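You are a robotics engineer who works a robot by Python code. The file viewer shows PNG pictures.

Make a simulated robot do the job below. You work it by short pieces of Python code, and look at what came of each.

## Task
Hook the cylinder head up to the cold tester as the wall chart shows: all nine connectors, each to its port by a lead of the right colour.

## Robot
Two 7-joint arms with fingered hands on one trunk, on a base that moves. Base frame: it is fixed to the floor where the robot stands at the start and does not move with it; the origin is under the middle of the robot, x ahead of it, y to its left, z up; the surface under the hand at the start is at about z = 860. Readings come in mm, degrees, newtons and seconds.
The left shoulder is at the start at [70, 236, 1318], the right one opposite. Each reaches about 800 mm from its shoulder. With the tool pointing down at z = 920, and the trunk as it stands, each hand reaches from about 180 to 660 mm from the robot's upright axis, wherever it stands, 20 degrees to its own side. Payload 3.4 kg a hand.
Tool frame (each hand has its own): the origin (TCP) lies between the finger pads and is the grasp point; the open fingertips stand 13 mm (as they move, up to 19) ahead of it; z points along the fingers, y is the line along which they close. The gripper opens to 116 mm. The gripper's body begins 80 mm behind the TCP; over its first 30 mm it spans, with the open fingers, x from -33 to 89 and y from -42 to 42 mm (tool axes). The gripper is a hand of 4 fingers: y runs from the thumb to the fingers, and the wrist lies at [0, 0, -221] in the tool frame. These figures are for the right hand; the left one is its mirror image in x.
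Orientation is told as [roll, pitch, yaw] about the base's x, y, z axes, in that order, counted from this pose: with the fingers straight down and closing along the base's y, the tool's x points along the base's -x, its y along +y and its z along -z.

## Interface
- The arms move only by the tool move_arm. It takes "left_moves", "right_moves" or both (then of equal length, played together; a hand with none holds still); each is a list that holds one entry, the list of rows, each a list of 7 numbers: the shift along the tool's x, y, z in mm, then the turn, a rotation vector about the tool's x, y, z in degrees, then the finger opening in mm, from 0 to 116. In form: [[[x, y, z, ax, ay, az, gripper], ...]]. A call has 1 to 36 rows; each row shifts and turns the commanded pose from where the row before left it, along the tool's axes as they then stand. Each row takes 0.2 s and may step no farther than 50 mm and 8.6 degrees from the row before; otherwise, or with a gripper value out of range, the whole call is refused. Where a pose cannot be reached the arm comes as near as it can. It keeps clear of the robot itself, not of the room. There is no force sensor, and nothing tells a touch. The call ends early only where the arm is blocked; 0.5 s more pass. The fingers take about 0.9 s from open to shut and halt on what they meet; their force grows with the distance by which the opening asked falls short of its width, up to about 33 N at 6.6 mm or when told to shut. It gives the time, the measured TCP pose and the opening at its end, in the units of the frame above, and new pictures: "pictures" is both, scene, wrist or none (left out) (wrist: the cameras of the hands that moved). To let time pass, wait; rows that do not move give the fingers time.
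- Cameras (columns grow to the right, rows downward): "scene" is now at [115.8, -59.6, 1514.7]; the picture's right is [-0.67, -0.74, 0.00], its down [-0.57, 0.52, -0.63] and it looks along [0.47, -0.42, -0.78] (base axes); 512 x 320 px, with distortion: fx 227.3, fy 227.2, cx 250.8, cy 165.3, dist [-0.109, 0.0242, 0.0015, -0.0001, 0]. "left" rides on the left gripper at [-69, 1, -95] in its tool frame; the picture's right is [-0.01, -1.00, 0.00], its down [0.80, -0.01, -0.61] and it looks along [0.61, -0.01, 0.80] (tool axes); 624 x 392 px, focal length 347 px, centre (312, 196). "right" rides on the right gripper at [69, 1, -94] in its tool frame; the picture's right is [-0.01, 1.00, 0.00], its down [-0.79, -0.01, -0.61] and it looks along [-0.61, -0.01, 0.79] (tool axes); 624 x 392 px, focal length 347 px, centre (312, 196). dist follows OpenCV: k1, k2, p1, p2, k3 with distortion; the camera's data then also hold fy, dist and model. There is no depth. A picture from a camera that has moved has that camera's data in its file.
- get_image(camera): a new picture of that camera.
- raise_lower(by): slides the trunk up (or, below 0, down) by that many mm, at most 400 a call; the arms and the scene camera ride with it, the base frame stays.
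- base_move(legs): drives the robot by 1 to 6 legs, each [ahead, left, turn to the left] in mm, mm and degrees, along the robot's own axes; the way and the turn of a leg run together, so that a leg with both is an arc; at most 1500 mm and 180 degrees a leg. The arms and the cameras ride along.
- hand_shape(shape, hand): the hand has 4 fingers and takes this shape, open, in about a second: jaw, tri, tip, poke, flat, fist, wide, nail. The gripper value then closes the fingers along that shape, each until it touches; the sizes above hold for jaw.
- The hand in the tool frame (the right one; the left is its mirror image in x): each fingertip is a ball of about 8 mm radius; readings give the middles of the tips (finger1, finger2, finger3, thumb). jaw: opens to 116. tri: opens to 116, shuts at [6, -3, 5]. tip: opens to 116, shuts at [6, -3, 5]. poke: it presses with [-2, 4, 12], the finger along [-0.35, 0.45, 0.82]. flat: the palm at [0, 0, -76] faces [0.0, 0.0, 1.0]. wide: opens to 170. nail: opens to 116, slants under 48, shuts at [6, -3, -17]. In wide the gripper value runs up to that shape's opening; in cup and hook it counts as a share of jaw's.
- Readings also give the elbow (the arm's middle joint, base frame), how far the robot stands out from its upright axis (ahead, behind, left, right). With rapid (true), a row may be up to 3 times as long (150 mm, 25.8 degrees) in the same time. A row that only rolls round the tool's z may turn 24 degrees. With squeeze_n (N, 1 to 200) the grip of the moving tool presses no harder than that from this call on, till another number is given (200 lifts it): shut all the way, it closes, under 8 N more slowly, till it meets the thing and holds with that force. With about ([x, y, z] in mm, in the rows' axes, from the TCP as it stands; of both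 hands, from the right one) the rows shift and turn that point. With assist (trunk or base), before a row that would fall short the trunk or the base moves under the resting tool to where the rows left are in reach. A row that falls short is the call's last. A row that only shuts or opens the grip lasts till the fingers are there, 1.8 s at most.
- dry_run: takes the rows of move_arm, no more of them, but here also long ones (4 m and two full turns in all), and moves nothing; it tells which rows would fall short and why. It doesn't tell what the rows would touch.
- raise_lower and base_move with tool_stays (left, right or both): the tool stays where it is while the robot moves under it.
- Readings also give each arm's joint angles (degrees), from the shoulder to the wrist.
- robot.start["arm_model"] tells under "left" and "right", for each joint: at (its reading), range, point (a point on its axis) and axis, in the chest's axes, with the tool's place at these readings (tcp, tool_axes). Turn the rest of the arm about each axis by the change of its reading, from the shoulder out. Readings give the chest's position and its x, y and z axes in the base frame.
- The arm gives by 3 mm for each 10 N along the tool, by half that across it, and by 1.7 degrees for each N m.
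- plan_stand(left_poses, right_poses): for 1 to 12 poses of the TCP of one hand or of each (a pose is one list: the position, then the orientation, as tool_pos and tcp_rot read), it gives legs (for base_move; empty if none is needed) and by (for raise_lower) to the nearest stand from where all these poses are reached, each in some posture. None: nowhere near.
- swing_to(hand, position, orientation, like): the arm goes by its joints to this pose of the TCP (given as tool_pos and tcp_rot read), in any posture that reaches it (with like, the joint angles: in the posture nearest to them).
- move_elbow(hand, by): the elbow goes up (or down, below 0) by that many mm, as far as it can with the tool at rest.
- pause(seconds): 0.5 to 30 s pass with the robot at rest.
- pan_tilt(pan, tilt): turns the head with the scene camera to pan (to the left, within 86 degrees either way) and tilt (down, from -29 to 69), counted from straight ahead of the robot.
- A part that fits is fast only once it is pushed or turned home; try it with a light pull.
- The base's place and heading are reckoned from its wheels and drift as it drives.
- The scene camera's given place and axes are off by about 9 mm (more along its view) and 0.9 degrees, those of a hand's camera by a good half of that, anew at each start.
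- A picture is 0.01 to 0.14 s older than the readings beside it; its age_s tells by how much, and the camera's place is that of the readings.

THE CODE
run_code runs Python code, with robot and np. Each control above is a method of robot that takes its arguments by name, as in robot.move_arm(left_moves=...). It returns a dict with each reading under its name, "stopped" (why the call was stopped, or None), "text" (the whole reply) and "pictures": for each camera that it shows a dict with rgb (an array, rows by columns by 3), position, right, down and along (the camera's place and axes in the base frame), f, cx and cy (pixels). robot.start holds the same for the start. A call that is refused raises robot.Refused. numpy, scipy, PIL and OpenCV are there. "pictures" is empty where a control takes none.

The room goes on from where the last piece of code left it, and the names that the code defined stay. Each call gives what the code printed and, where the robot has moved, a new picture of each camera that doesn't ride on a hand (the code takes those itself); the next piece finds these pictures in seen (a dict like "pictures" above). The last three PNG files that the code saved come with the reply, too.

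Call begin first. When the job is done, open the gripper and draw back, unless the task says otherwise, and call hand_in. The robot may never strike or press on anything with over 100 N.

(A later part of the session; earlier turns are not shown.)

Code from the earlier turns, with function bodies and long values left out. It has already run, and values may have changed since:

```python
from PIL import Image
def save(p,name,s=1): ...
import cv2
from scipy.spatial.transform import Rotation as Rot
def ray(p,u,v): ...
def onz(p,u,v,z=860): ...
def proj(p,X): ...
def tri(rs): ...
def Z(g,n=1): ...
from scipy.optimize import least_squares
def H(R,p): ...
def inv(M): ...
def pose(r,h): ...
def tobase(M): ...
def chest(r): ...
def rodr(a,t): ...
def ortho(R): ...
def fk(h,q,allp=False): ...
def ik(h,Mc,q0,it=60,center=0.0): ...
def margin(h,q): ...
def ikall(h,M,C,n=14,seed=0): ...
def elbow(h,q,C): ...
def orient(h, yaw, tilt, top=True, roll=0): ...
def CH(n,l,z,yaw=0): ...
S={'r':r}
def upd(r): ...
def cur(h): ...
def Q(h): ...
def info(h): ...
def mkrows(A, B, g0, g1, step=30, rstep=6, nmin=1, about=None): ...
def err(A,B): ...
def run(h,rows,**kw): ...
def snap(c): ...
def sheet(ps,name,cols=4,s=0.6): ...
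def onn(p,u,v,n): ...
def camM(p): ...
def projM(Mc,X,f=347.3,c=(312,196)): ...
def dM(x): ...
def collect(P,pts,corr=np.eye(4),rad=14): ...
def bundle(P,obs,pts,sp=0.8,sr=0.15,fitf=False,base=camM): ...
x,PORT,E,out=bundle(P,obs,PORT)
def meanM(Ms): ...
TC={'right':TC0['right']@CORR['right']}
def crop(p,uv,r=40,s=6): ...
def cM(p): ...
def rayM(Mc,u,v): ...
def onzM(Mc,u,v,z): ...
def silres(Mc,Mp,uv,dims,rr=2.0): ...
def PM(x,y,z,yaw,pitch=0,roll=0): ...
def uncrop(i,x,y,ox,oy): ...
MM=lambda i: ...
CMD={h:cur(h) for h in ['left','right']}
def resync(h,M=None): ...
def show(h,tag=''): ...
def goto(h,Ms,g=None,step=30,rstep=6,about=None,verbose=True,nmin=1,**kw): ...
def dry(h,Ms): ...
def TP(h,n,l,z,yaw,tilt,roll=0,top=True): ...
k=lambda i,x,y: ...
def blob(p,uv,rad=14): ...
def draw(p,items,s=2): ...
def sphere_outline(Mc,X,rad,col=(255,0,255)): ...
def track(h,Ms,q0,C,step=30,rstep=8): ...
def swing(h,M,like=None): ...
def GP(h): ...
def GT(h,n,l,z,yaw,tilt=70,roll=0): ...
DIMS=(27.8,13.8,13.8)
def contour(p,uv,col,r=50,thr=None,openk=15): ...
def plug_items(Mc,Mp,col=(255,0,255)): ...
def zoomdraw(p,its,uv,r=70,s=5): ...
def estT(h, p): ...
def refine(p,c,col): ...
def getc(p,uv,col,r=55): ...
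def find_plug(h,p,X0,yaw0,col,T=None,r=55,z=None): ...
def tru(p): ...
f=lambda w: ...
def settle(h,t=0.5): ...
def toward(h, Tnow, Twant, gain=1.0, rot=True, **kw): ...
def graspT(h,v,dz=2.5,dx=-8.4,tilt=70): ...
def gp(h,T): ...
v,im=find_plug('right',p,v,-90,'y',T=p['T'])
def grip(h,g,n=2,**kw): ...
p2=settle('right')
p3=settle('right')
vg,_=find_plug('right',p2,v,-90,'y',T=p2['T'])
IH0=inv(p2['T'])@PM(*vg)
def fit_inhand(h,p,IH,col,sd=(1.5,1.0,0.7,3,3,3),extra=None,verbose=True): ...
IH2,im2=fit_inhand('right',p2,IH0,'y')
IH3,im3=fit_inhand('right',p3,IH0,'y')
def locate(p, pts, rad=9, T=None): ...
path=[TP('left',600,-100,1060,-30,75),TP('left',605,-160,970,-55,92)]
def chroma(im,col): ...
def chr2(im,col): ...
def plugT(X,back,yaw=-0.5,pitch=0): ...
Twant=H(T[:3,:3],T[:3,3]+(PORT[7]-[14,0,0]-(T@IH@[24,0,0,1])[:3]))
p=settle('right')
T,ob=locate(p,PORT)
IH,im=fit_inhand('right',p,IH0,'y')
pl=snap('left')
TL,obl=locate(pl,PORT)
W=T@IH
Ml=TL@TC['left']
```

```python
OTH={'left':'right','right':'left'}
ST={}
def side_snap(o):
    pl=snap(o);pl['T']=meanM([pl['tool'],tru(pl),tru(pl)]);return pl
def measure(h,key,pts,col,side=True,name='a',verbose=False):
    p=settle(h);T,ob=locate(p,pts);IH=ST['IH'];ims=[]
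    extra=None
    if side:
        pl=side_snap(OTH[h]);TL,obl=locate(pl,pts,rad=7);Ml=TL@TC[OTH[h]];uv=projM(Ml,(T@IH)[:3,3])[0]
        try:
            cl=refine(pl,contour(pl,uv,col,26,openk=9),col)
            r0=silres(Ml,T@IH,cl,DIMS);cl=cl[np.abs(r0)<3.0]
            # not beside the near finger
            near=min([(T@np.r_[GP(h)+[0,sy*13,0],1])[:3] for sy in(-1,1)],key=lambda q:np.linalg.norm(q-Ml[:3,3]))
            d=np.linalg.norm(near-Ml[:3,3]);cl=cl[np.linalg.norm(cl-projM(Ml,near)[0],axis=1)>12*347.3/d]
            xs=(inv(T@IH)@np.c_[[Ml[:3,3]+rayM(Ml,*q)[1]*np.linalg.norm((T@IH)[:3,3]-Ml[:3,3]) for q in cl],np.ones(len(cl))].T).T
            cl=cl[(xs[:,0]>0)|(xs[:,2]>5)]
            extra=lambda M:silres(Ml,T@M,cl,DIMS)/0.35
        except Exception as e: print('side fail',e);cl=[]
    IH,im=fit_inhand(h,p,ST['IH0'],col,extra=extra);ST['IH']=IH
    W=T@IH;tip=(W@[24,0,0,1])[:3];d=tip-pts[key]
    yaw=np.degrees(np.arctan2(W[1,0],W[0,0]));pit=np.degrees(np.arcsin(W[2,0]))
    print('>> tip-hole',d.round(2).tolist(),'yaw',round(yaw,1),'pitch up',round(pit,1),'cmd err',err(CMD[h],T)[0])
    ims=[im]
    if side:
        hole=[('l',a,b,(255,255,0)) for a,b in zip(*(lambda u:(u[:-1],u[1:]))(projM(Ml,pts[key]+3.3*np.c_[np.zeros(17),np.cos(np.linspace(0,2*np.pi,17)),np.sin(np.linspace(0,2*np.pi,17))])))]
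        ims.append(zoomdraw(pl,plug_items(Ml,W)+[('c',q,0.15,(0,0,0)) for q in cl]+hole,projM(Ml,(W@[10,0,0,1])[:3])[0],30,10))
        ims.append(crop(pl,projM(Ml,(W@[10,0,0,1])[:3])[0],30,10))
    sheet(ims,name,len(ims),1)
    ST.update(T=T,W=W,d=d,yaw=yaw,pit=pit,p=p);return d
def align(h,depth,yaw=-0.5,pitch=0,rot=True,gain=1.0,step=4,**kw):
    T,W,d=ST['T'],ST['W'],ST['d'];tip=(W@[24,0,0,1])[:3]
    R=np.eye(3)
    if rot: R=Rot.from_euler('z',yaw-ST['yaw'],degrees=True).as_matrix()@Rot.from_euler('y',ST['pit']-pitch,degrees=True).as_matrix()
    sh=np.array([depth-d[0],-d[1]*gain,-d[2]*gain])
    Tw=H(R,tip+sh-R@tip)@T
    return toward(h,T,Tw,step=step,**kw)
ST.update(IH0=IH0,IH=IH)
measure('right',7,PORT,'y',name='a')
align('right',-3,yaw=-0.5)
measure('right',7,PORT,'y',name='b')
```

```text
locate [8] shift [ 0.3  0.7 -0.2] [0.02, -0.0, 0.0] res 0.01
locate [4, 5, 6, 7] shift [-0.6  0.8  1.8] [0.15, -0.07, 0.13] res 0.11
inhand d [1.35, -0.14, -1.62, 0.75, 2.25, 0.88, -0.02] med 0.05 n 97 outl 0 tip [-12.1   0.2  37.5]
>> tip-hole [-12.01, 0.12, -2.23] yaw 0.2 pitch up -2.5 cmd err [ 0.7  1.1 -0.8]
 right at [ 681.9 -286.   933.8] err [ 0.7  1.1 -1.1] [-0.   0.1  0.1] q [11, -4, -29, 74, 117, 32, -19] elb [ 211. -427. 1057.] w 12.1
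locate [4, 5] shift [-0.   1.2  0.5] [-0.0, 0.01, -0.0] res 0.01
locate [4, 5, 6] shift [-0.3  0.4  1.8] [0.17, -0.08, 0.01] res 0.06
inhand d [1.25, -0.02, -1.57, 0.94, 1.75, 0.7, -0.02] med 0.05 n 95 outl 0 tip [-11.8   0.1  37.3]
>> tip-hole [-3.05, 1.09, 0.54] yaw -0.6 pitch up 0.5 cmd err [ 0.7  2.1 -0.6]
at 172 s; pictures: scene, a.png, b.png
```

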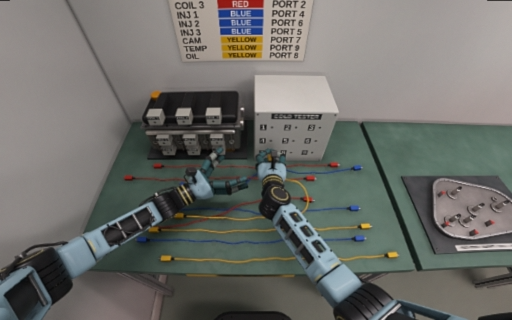

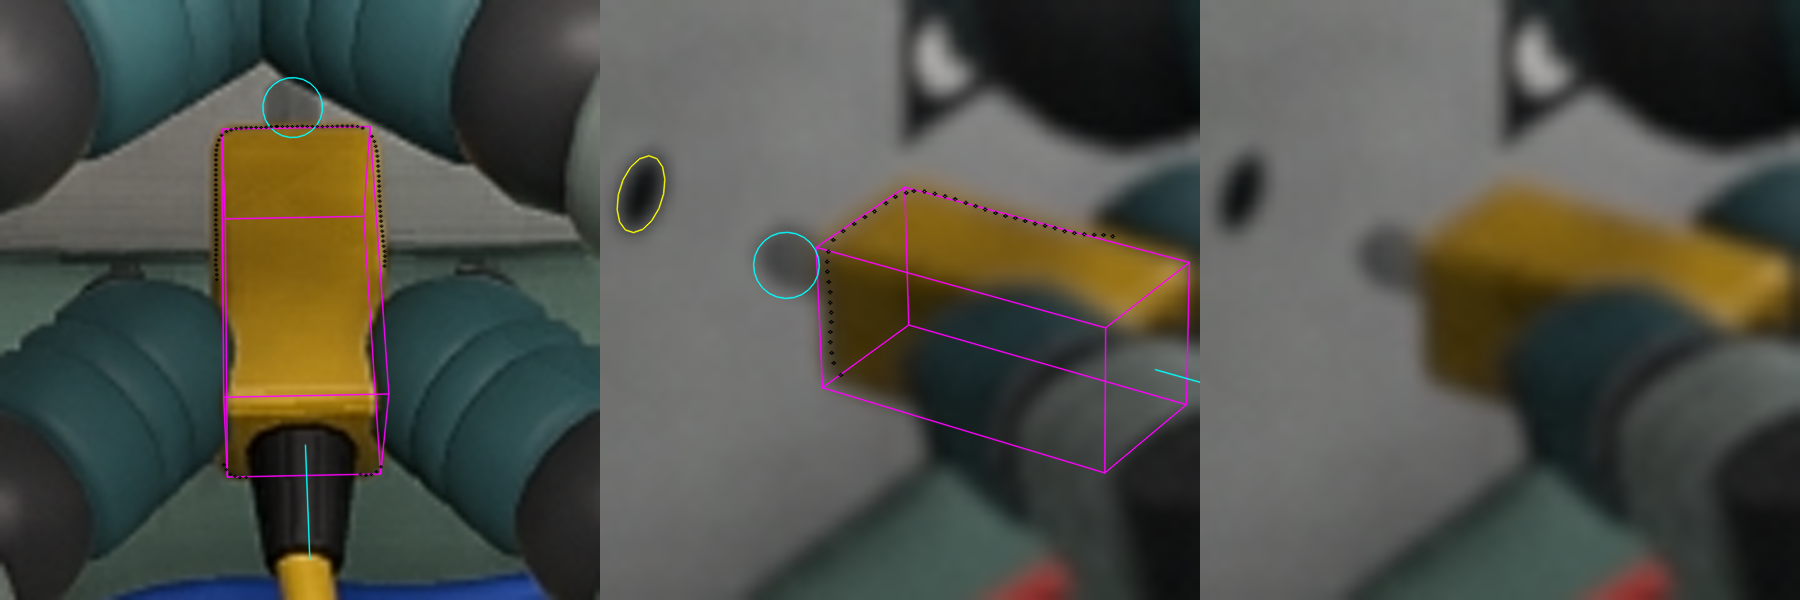

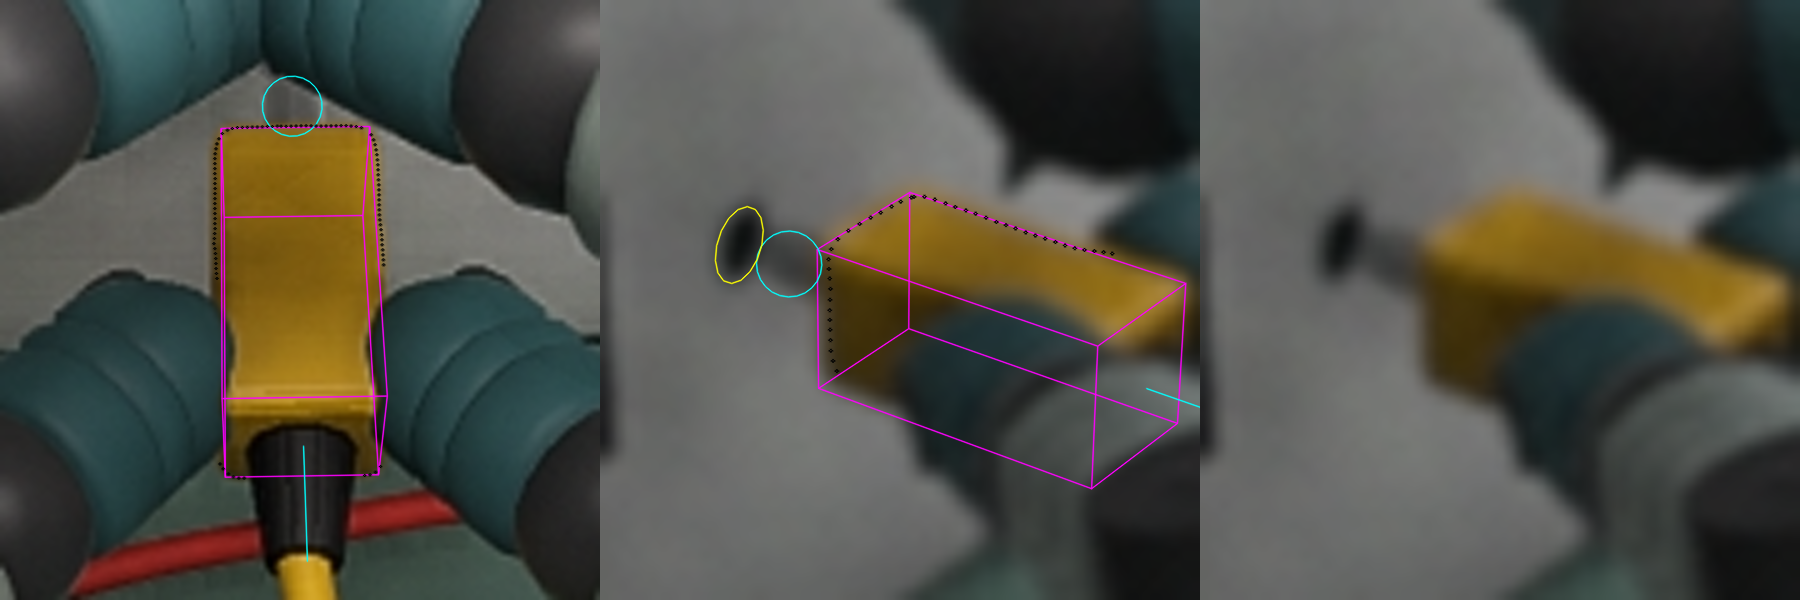

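```python
def fit_inhand(h,p,IH,col,sd=(1.5,1.0,0.9,3,3,3),extra=None,verbose=True):
    Mc=TC[h];uv=projM(Mc,IH[:3,3])[0];c=getc(p,uv,col,45)
    keep=np.ones(len(c),bool)
    for sy in(-1,1): keep&=np.linalg.norm(c-projM(Mc,GP(h)+[0,sy*13,0])[0],axis=1)>25
    c=c[keep];c=c[np.abs(silres(Mc,IH,c,DIMS))<3.5];piv=inv(IH)@np.r_[GP(h),1]
    mk=lambda w:IH@H(np.eye(3),piv[:3])@dM(w[:6])@H(np.eye(3),-piv[:3])
    def f(w):
        o=[(silres(Mc,mk(w),c,DIMS)-w[6])/0.25,w[:6]/np.array(sd),[w[6]/0.1,(w[7]+0.5)/0.3]]
        if extra is not None: o.append(extra(mk(w))-w[7]/0.35)
        return np.concatenate(o)
    s=least_squares(f,np.zeros(8),loss='cauchy',f_scale=1.5,jac='3-point');M=mk(s.x)
    rs=silres(Mc,M,c,DIMS)-s.x[6]
    if verbose: print('inhand d',s.x.round(2).tolist(),'med',np.median(np.abs(rs)).round(2),'n',len(c),'outl',int((np.abs(rs)>.6).sum()),'tip',(M@[24,0,0,1])[:3])
    return M,zoomdraw(p,plug_items(Mc,M)+[('c',q,0.2,(0,0,0)) for q in c],uv,60,5)
measure('right',7,PORT,'y',name='a')
align('right',-1.5,rot=False)
measure('right',7,PORT,'y',name='a')
align('right',5,rot=False,step=1.5)
measure('right',7,PORT,'y',name='b')
```

```text
locate [4, 5] shift [-0.1  1.2  0.5] [-0.01, 0.01, 0.01] res 0.01
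locate [4, 5, 6] shift [-0.4  0.4  1.8] [0.18, -0.08, 0.0] res 0.06
inhand d [0.84, 0.0, -0.9, 0.96, 1.3, 0.67, -0.11, -0.69] med 0.04 n 95 outl 0 tip [-11.1   0.1  36.6]
>> tip-hole [-3.56, 1.08, 1.46] yaw -0.6 pitch up 1.0 cmd err [ 0.6  2.  -0.6]
 right at [ 684.1 -286.6  933. ] err [ 0.8  1.6 -0.5] [-0.   0.1 -0. ] q [11, -4, -29, 73, 117, 32, -19] elb [ 208. -427. 1055.] w 12.2
locate [4, 5] shift [-0.9  0.2 -0.2] [-0.01, 0.01, -0.01] res 0.01
locate [4, 5, 6] shift [-0.2  0.3  1.6] [0.17, -0.04, 0.03] res 0.07
inhand d [0.79, -0.02, -0.71, 1.26, 1.73, 0.65, -0.1, -0.74] med 0.03 n 95 outl 0 tip [-11.1   0.1  36.6]
>> tip-hole [-1.45, -0.16, 0.48] yaw -0.6 pitch up 0.6 cmd err [ 0.7  1.9 -0.1]
 right at [ 688.8 -285.8  933.8] err [-0.9  2.3  0.8] [-0.   0.3 -0.1] q [13, -4, -29, 71, 118, 32, -19] elb [ 215. -427. 1059.] w 12.2
locate [4, 5] shift [-0.3  0.4  0.3] [-0.01, 0.01, -0.02] res 0.01
locate [4, 5, 6] shift [-0.1  0.9  1.2] [0.21, -0.03, 0.02] res 0.1
inhand d [0.36, -0.09, -0.71, 1.29, 2.18, 1.05, -0.08, -0.72] med 0.02 n 94 outl 0 tip [-11.5  -0.   36.2]
>> tip-hole [3.1, 0.14, 0.29] yaw -0.3 pitch up -0.1 cmd err [-0.7  1.9  0.6]
at 176 s; pictures: scene, a.png, b.png
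```

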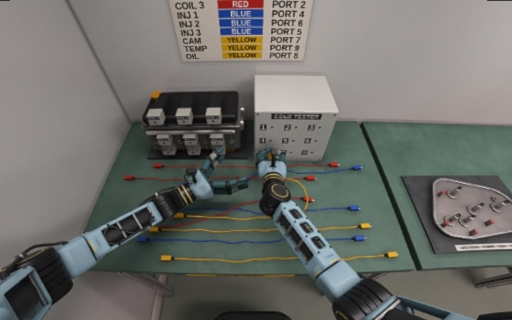

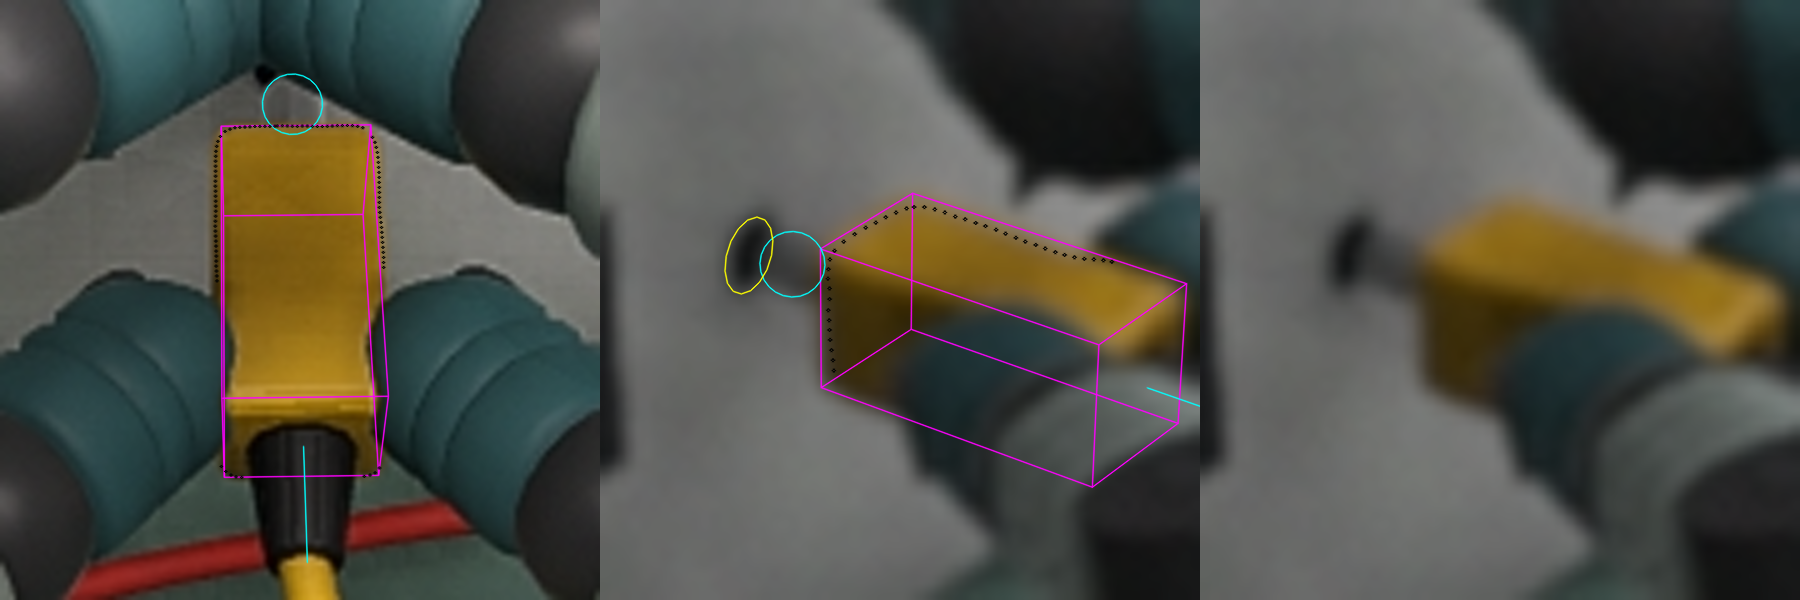

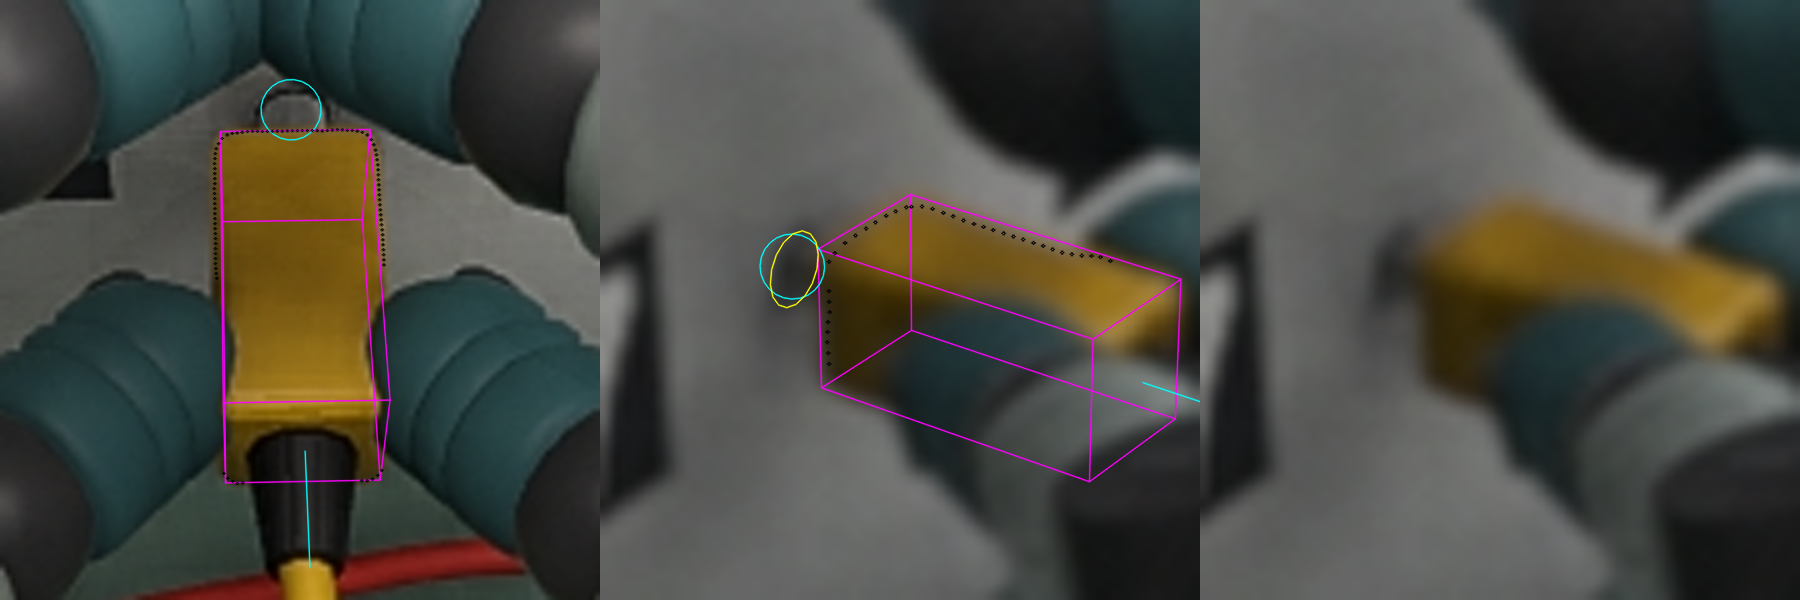

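```python
def push(h,d,dz=0,dl=0,step=1.5): return goto(h,H(np.eye(3),[d,dl-0.009*d,dz])@CMD[h],step=step,verbose=False)
push('right',3.5);measure('right',7,PORT,'y',name='a');print(S['r']['right_fingertips'])
push('right',3.5);measure('right',7,PORT,'y',name='b');print(S['r']['right_fingertips'])
```

```text
right at [ 689.6 -287.6  932.5] err [-3.7  0.5 -0.5] [-0.   0.4 -0.1] q [13, -5, -29, 70, 118, 32, -19] elb [ 218. -425. 1061.] w 12.2
locate [4, 5] shift [0.6 1.5 0.6] [0.01, -0.0, -0.0] res 0.01
locate [4, 5, 6] shift [-0.2  0.9  1.2] [0.21, -0.02, 0.03] res 0.09
inhand d [0.19, -0.13, -0.76, 0.95, 1.39, 0.65, -0.09, -0.63] med 0.03 n 93 outl 0 tip [-11.2   0.3  36. ]
>> tip-hole [4.67, 0.09, 0.19] yaw -0.7 pitch up 0.6 cmd err [-2.4  2.1  0.2]
[[18.4, 2.9, 0.5], [-19.2, 11.5, 2.3], [-19.0, -11.6, 3.4], [19.6, -7.5, 1.3]]
 right at [ 692.5 -286.6  932. ] err [-4.2  1.5 -1. ] [-0.1  0.5 -0.3] q [14, -5, -29, 70, 118, 31, -19] elb [ 220. -426. 1064.] w 12.2
locate [4, 5, 7] shift [-1.1  0.8  0.8] [0.1, -1.42, -0.01] res 0.25
locate [4, 5, 6] shift [0.3 1.6 0.6] [0.2, 0.01, 0.03] res 0.11
inhand d [0.68, -0.15, -2.31, 1.3, -0.91, 1.12, 0.02, 0.28] med 0.03 n 86 outl 0 tip [-11.3   0.   36.6]
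>> tip-hole [5.19, 0.19, -0.64] yaw -0.1 pitch up 1.3 cmd err [-5.3  1.9  0.4]
[[18.4, 2.9, 0.5], [-19.2, 11.5, 2.3], [-19.0, -11.6, 3.4], [19.6, -7.5, 1.3]]
at 179 s; pictures: scene, a.png, b.png
```

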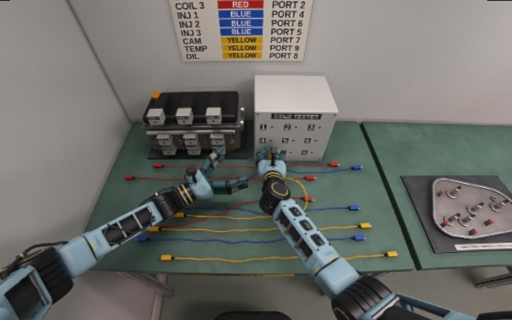

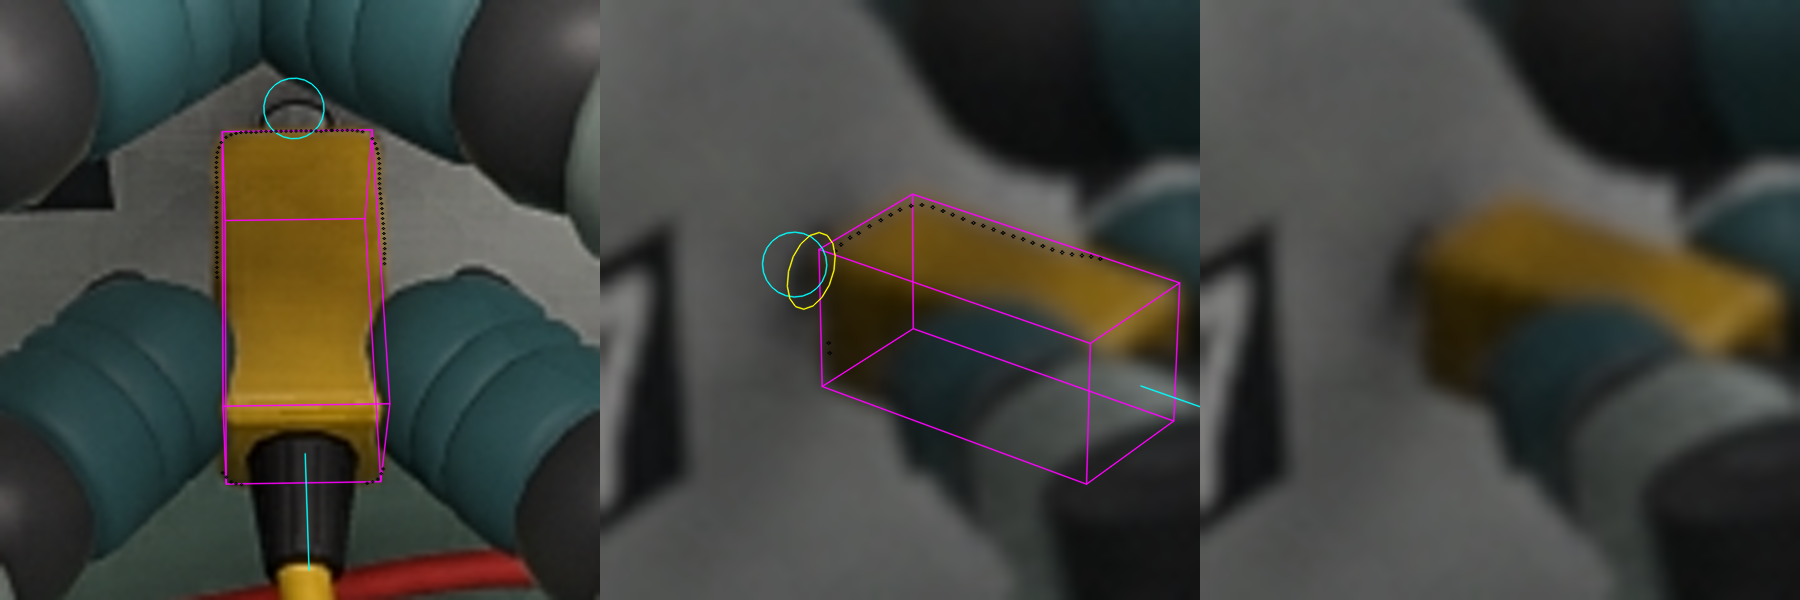

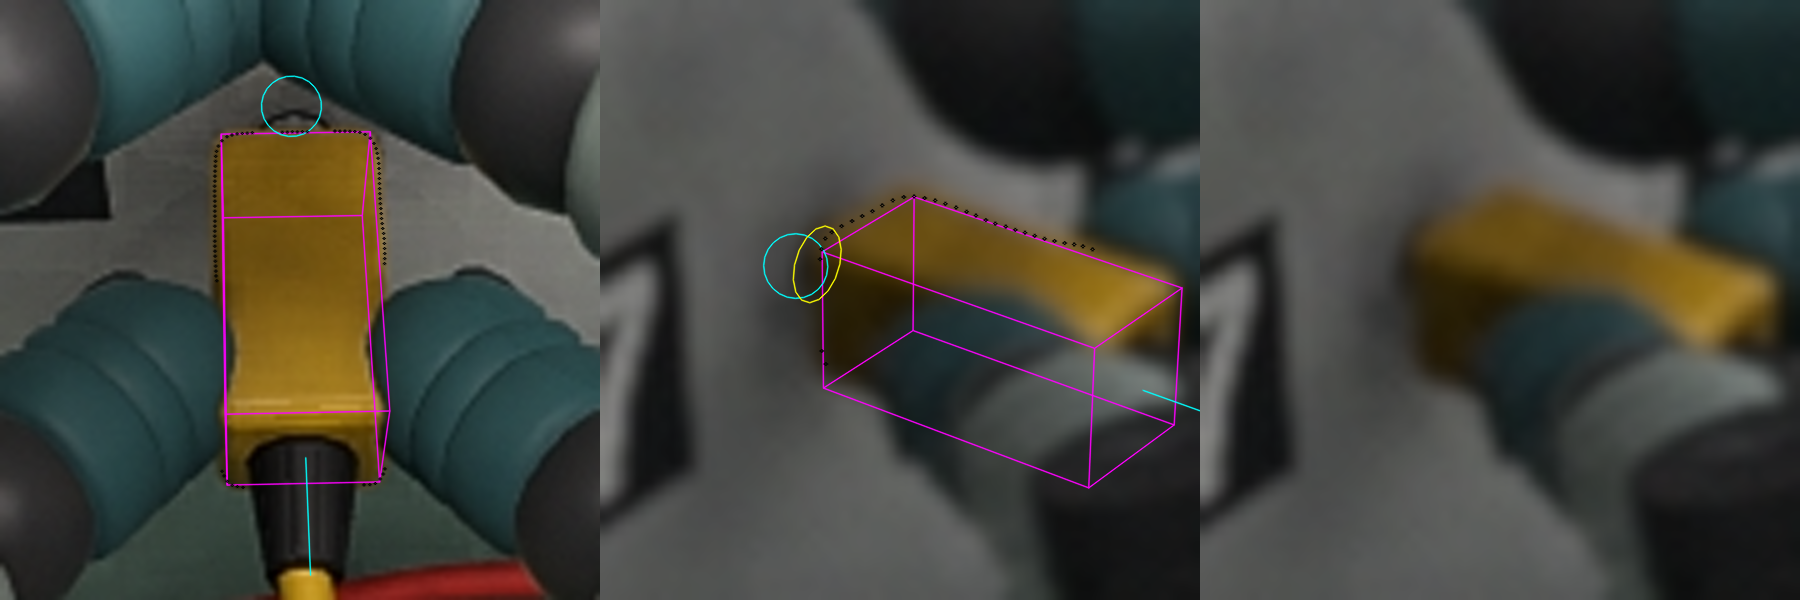

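```python
_loc0=locate
def locate(p,pts,rad=9,T=None):
    ex=ST.get('skip')
    return _loc0(p,{k:v for k,v in pts.items() if k!=ex and k not in ST.get('used',[])},rad,T)
ST['skip']=7
measure('right',7,PORT,'y',name='a')
push('right',3);measure('right',7,PORT,'y',name='a');print(S['r']['right_fingertips'])
push('right',2);measure('right',7,PORT,'y',name='b');print(S['r']['right_fingertips'])
```

```text
locate [4, 5] shift [0.1 0.8 0.1] [-0.0, -0.0, 0.01] res 0.01
locate [4, 5, 6] shift [0.3 1.5 0.6] [0.21, 0.02, 0.03] res 0.11
inhand d [-0.07, -0.14, -0.64, 1.09, 1.29, 1.01, -0.06, -0.47] med 0.03 n 87 outl 0 tip [-11.1   0.1  35.7]
>> tip-hole [6.05, 0.1, -0.1] yaw -0.3 pitch up 0.5 cmd err [-4.2  1.9 -0.2]
 right at [ 696.  -287.2  932.8] err [-3.7  1.  -0.2] [-0.1  0.5 -0.2] q [14, -5, -28, 69, 118, 31, -19] elb [ 223. -423. 1059.] w 12.2
locate [4, 5] shift [0.4 0.8 0.4] [0.02, -0.0, -0.07] res 0.01
locate [4, 5, 6] shift [0.4 1.5 0.7] [0.22, 0.06, 0.06] res 0.11
inhand d [-0.47, -0.16, -0.39, 0.82, 1.16, 1.11, -0.11, -0.71] med 0.04 n 80 outl 0 tip [-11.    0.1  35.2]
>> tip-hole [9.56, -0.02, 0.9] yaw -0.2 pitch up 0.7 cmd err [-3.3  1.9  0.5]
[[18.4, 2.9, 0.5], [-19.2, 11.5, 2.3], [-19.0, -11.6, 3.4], [19.6, -7.5, 1.3]]
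 right at [ 696.2 -287.1  932.8] err [-5.6  1.1 -0.2] [-0.1  0.6 -0.2] q [15, -5, -28, 68, 118, 31, -19] elb [ 223. -421. 1064.] w 12.2
locate [4, 5] shift [0.3 0.8 0.4] [0.01, -0.0, -0.05] res 0.01
locate [4, 5, 6] shift [0.2 1.  1.7] [0.21, -0.01, 0.05] res 0.09
inhand d [-0.56, -0.31, -0.54, 0.76, 0.93, 1.34, -0.09, -0.72] med 0.03 n 63 outl 0 tip [-11.    0.1  35.1]
>> tip-hole [9.72, 0.05, 0.78] yaw -0.0 pitch up 0.9 cmd err [-5.   2.   0.4]
[[18.4, 2.9, 0.5], [-19.2, 11.5, 2.3], [-19.0, -11.6, 3.4], [19.6, -7.5, 1.3]]
at 182 s; pictures: scene, a.png, b.png
```

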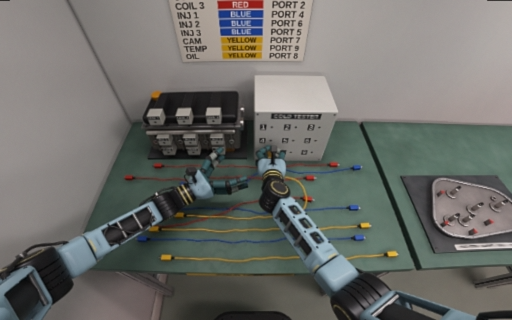

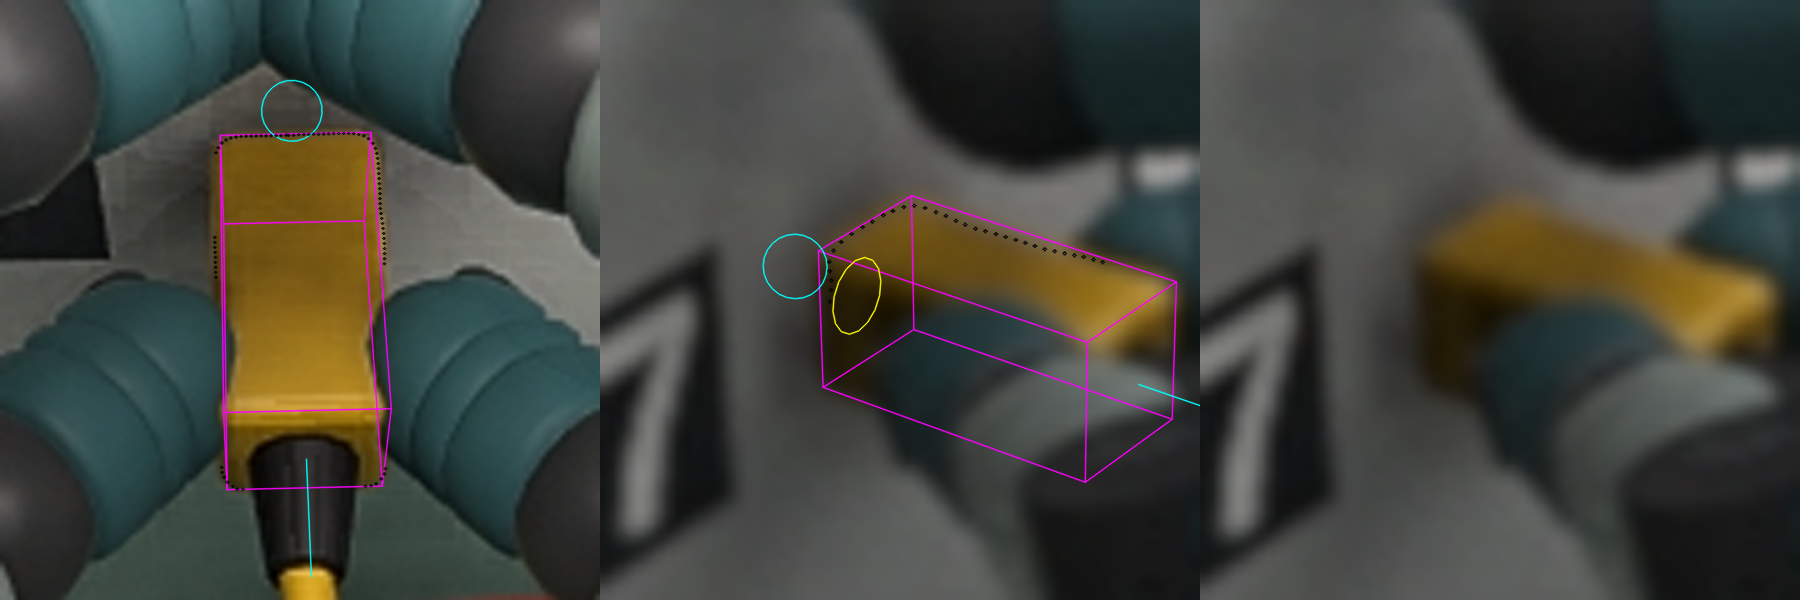

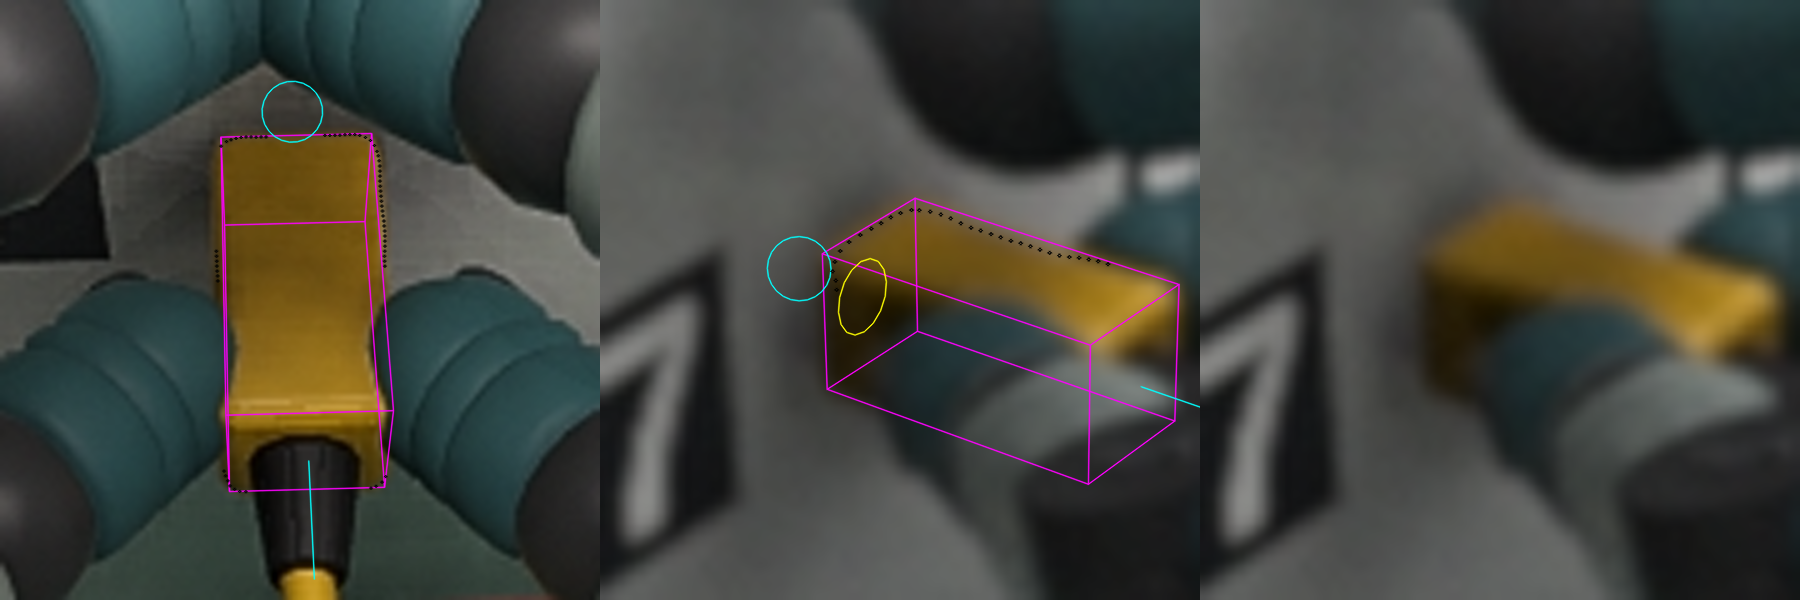

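```python
push('right',-5.5);measure('right',7,PORT,'y',name='a')
push('right',-1.8);measure('right',7,PORT,'y',name='a')
push('right',1.0)
grip('right',28)
goto('right',[H(np.eye(3),[-8,0,3])@CMD['right'],H(np.eye(3),[-35,0,30])@CMD['right']],step=8)
p=settle('right');save(p,'b',2);save(snap('left'),'c',2)
```

```text
locate [4, 5] shift [0.3 0.7 0.7] [-0.0, 0.0, -0.01] res 0.01
locate [4, 5, 6] shift [-0.3  0.5  1.6] [0.24, -0.02, 0.04] res 0.1
inhand d [0.25, -0.19, -0.7, 0.72, 1.12, 1.11, -0.1, -0.68] med 0.03 n 77 outl 0 tip [-11.    0.1  36. ]
>> tip-hole [9.74, -0.04, 0.75] yaw -0.2 pitch up 0.9 cmd err [-0.4  1.9  0.5]
locate [4, 5] shift [-0.1  0.8  0.9] [-0.01, 0.01, -0.01] res 0.01
locate [4, 5, 6] shift [-0.3  0.4  1.6] [0.21, -0.05, 0.02] res 0.09
inhand d [0.5, -0.08, -0.68, 0.25, 0.9, 1.08, -0.07, -0.74] med 0.02 n 70 outl 0 tip [-10.8   0.   36.2]
>> tip-hole [9.67, -0.08, 0.85] yaw -0.2 pitch up 1.3 cmd err [1.  1.7 0.4]
grip 28 28.0 [[18.7, 21.4, 5.5], [-18.8, 21.7, 5.6], [-18.8, -21.3, 5.0], [19.3, -21.9, 4.4]]
 right at [ 661.  -286.5  962.2] err [ 0.6  1.6 -0.8] [-0.1  0.2 -0. ] q [6, -2, -30, 85, 125, 36, -29] elb [ 183. -434. 1051.] w 26.7
at 189 s; pictures: scene, a.png, b.png, c.png
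```

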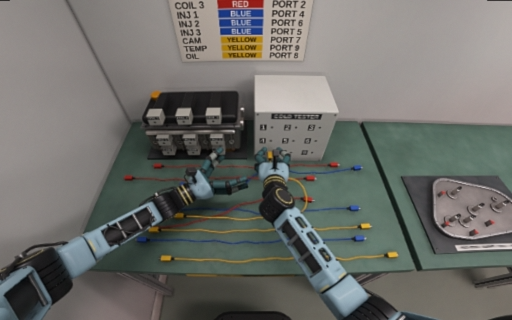

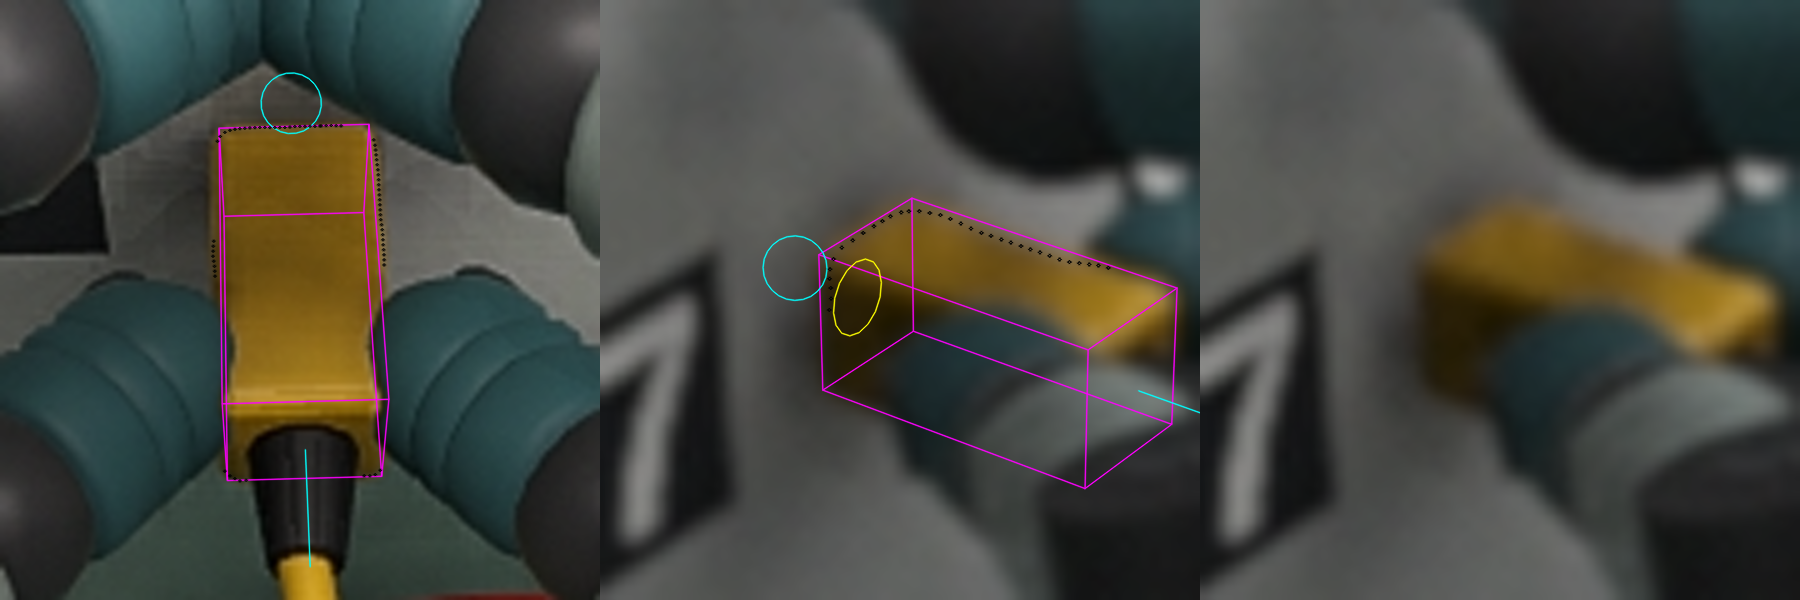

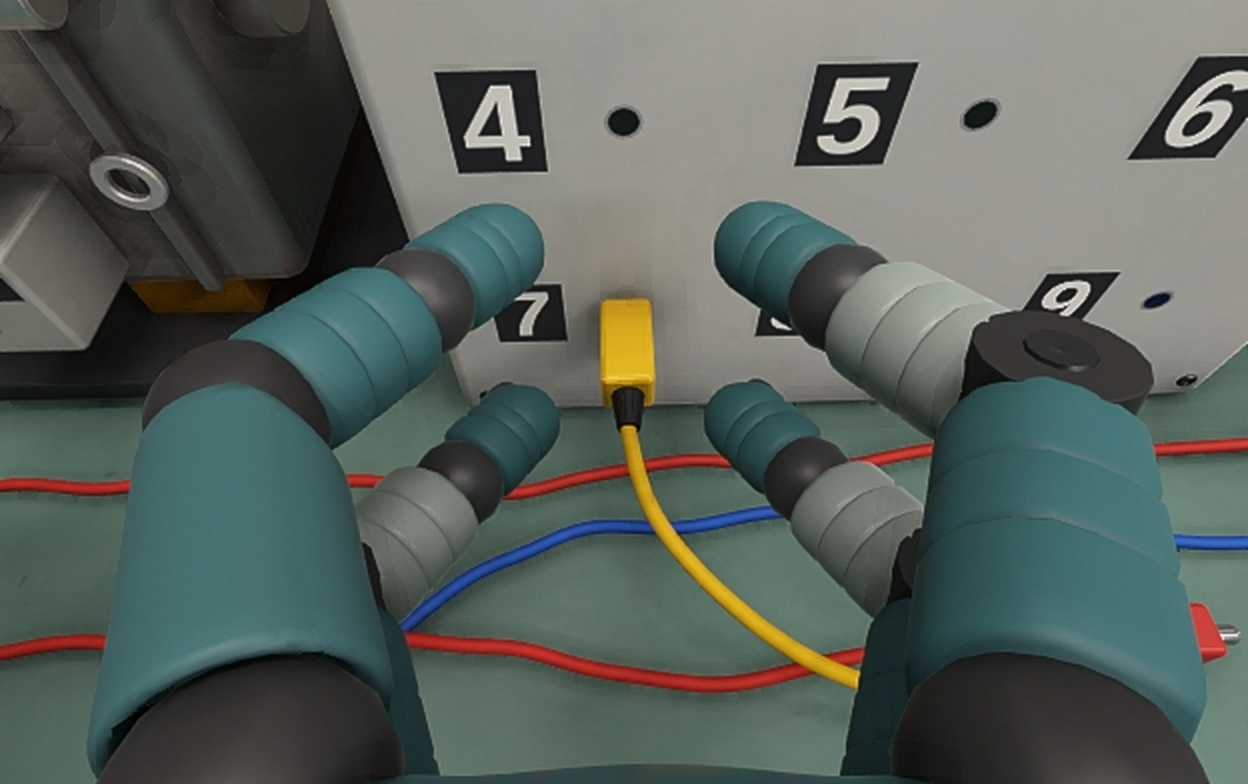

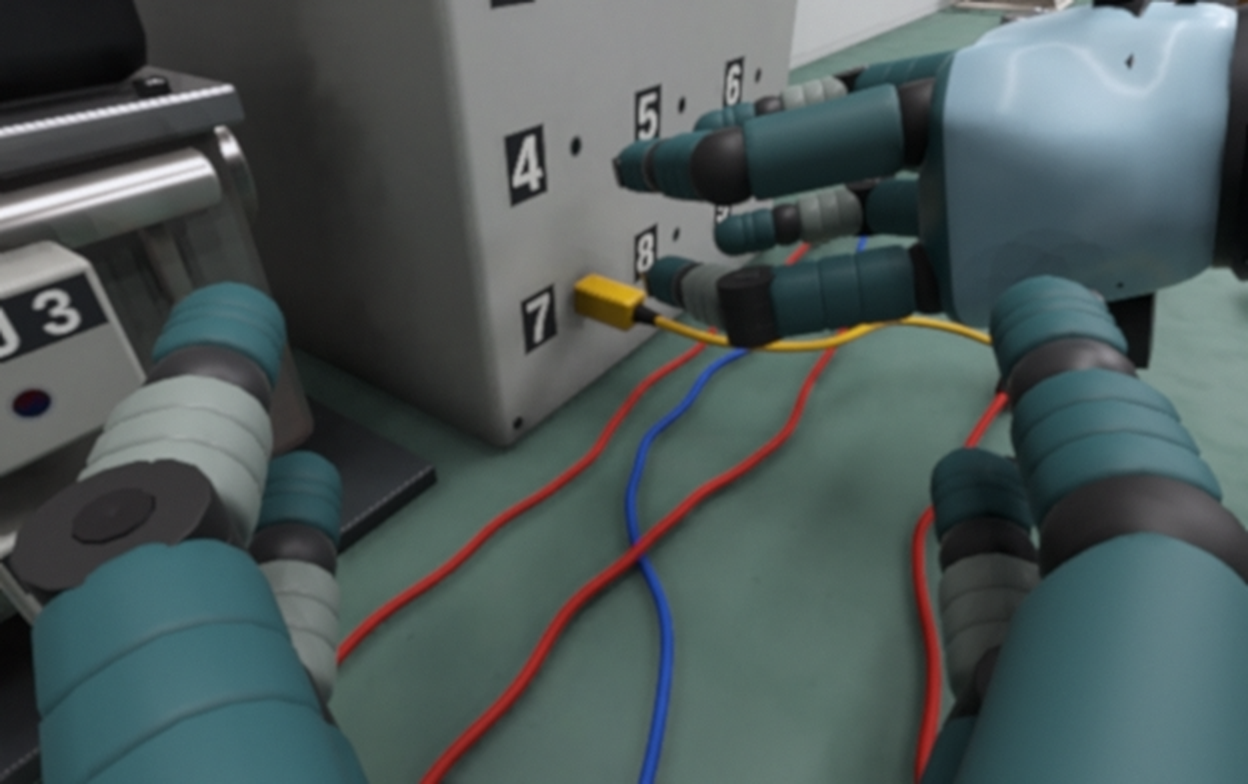

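```python
ST['used']=[7]
def scene(name='s',s=4,box=(70,70,440,280)):
    p=snap('scene');x0,y0,x1,y1=box
    Image.fromarray(cv2.resize(p['rgb'][y0:y1,x0:x1],None,fx=s,fy=s,interpolation=cv2.INTER_CUBIC)).save(name+'.png');return p
goto('right',[GT('right',600,-380,990,-15),GT('right',560,-560,1000,-55)],g=50)
save(snap('left'),'b',2);scene()
```

```text
right at [ 561.6 -560.4 1018.3] err [ 0.5  1.1 -1.3] [-0.1  0.1  0. ] q [-3, -4, -10, 107, 113, 71, -24] elb [ 143. -437. 1045.] w 49.4
at 192 s; pictures: scene, b.png, s.png
```

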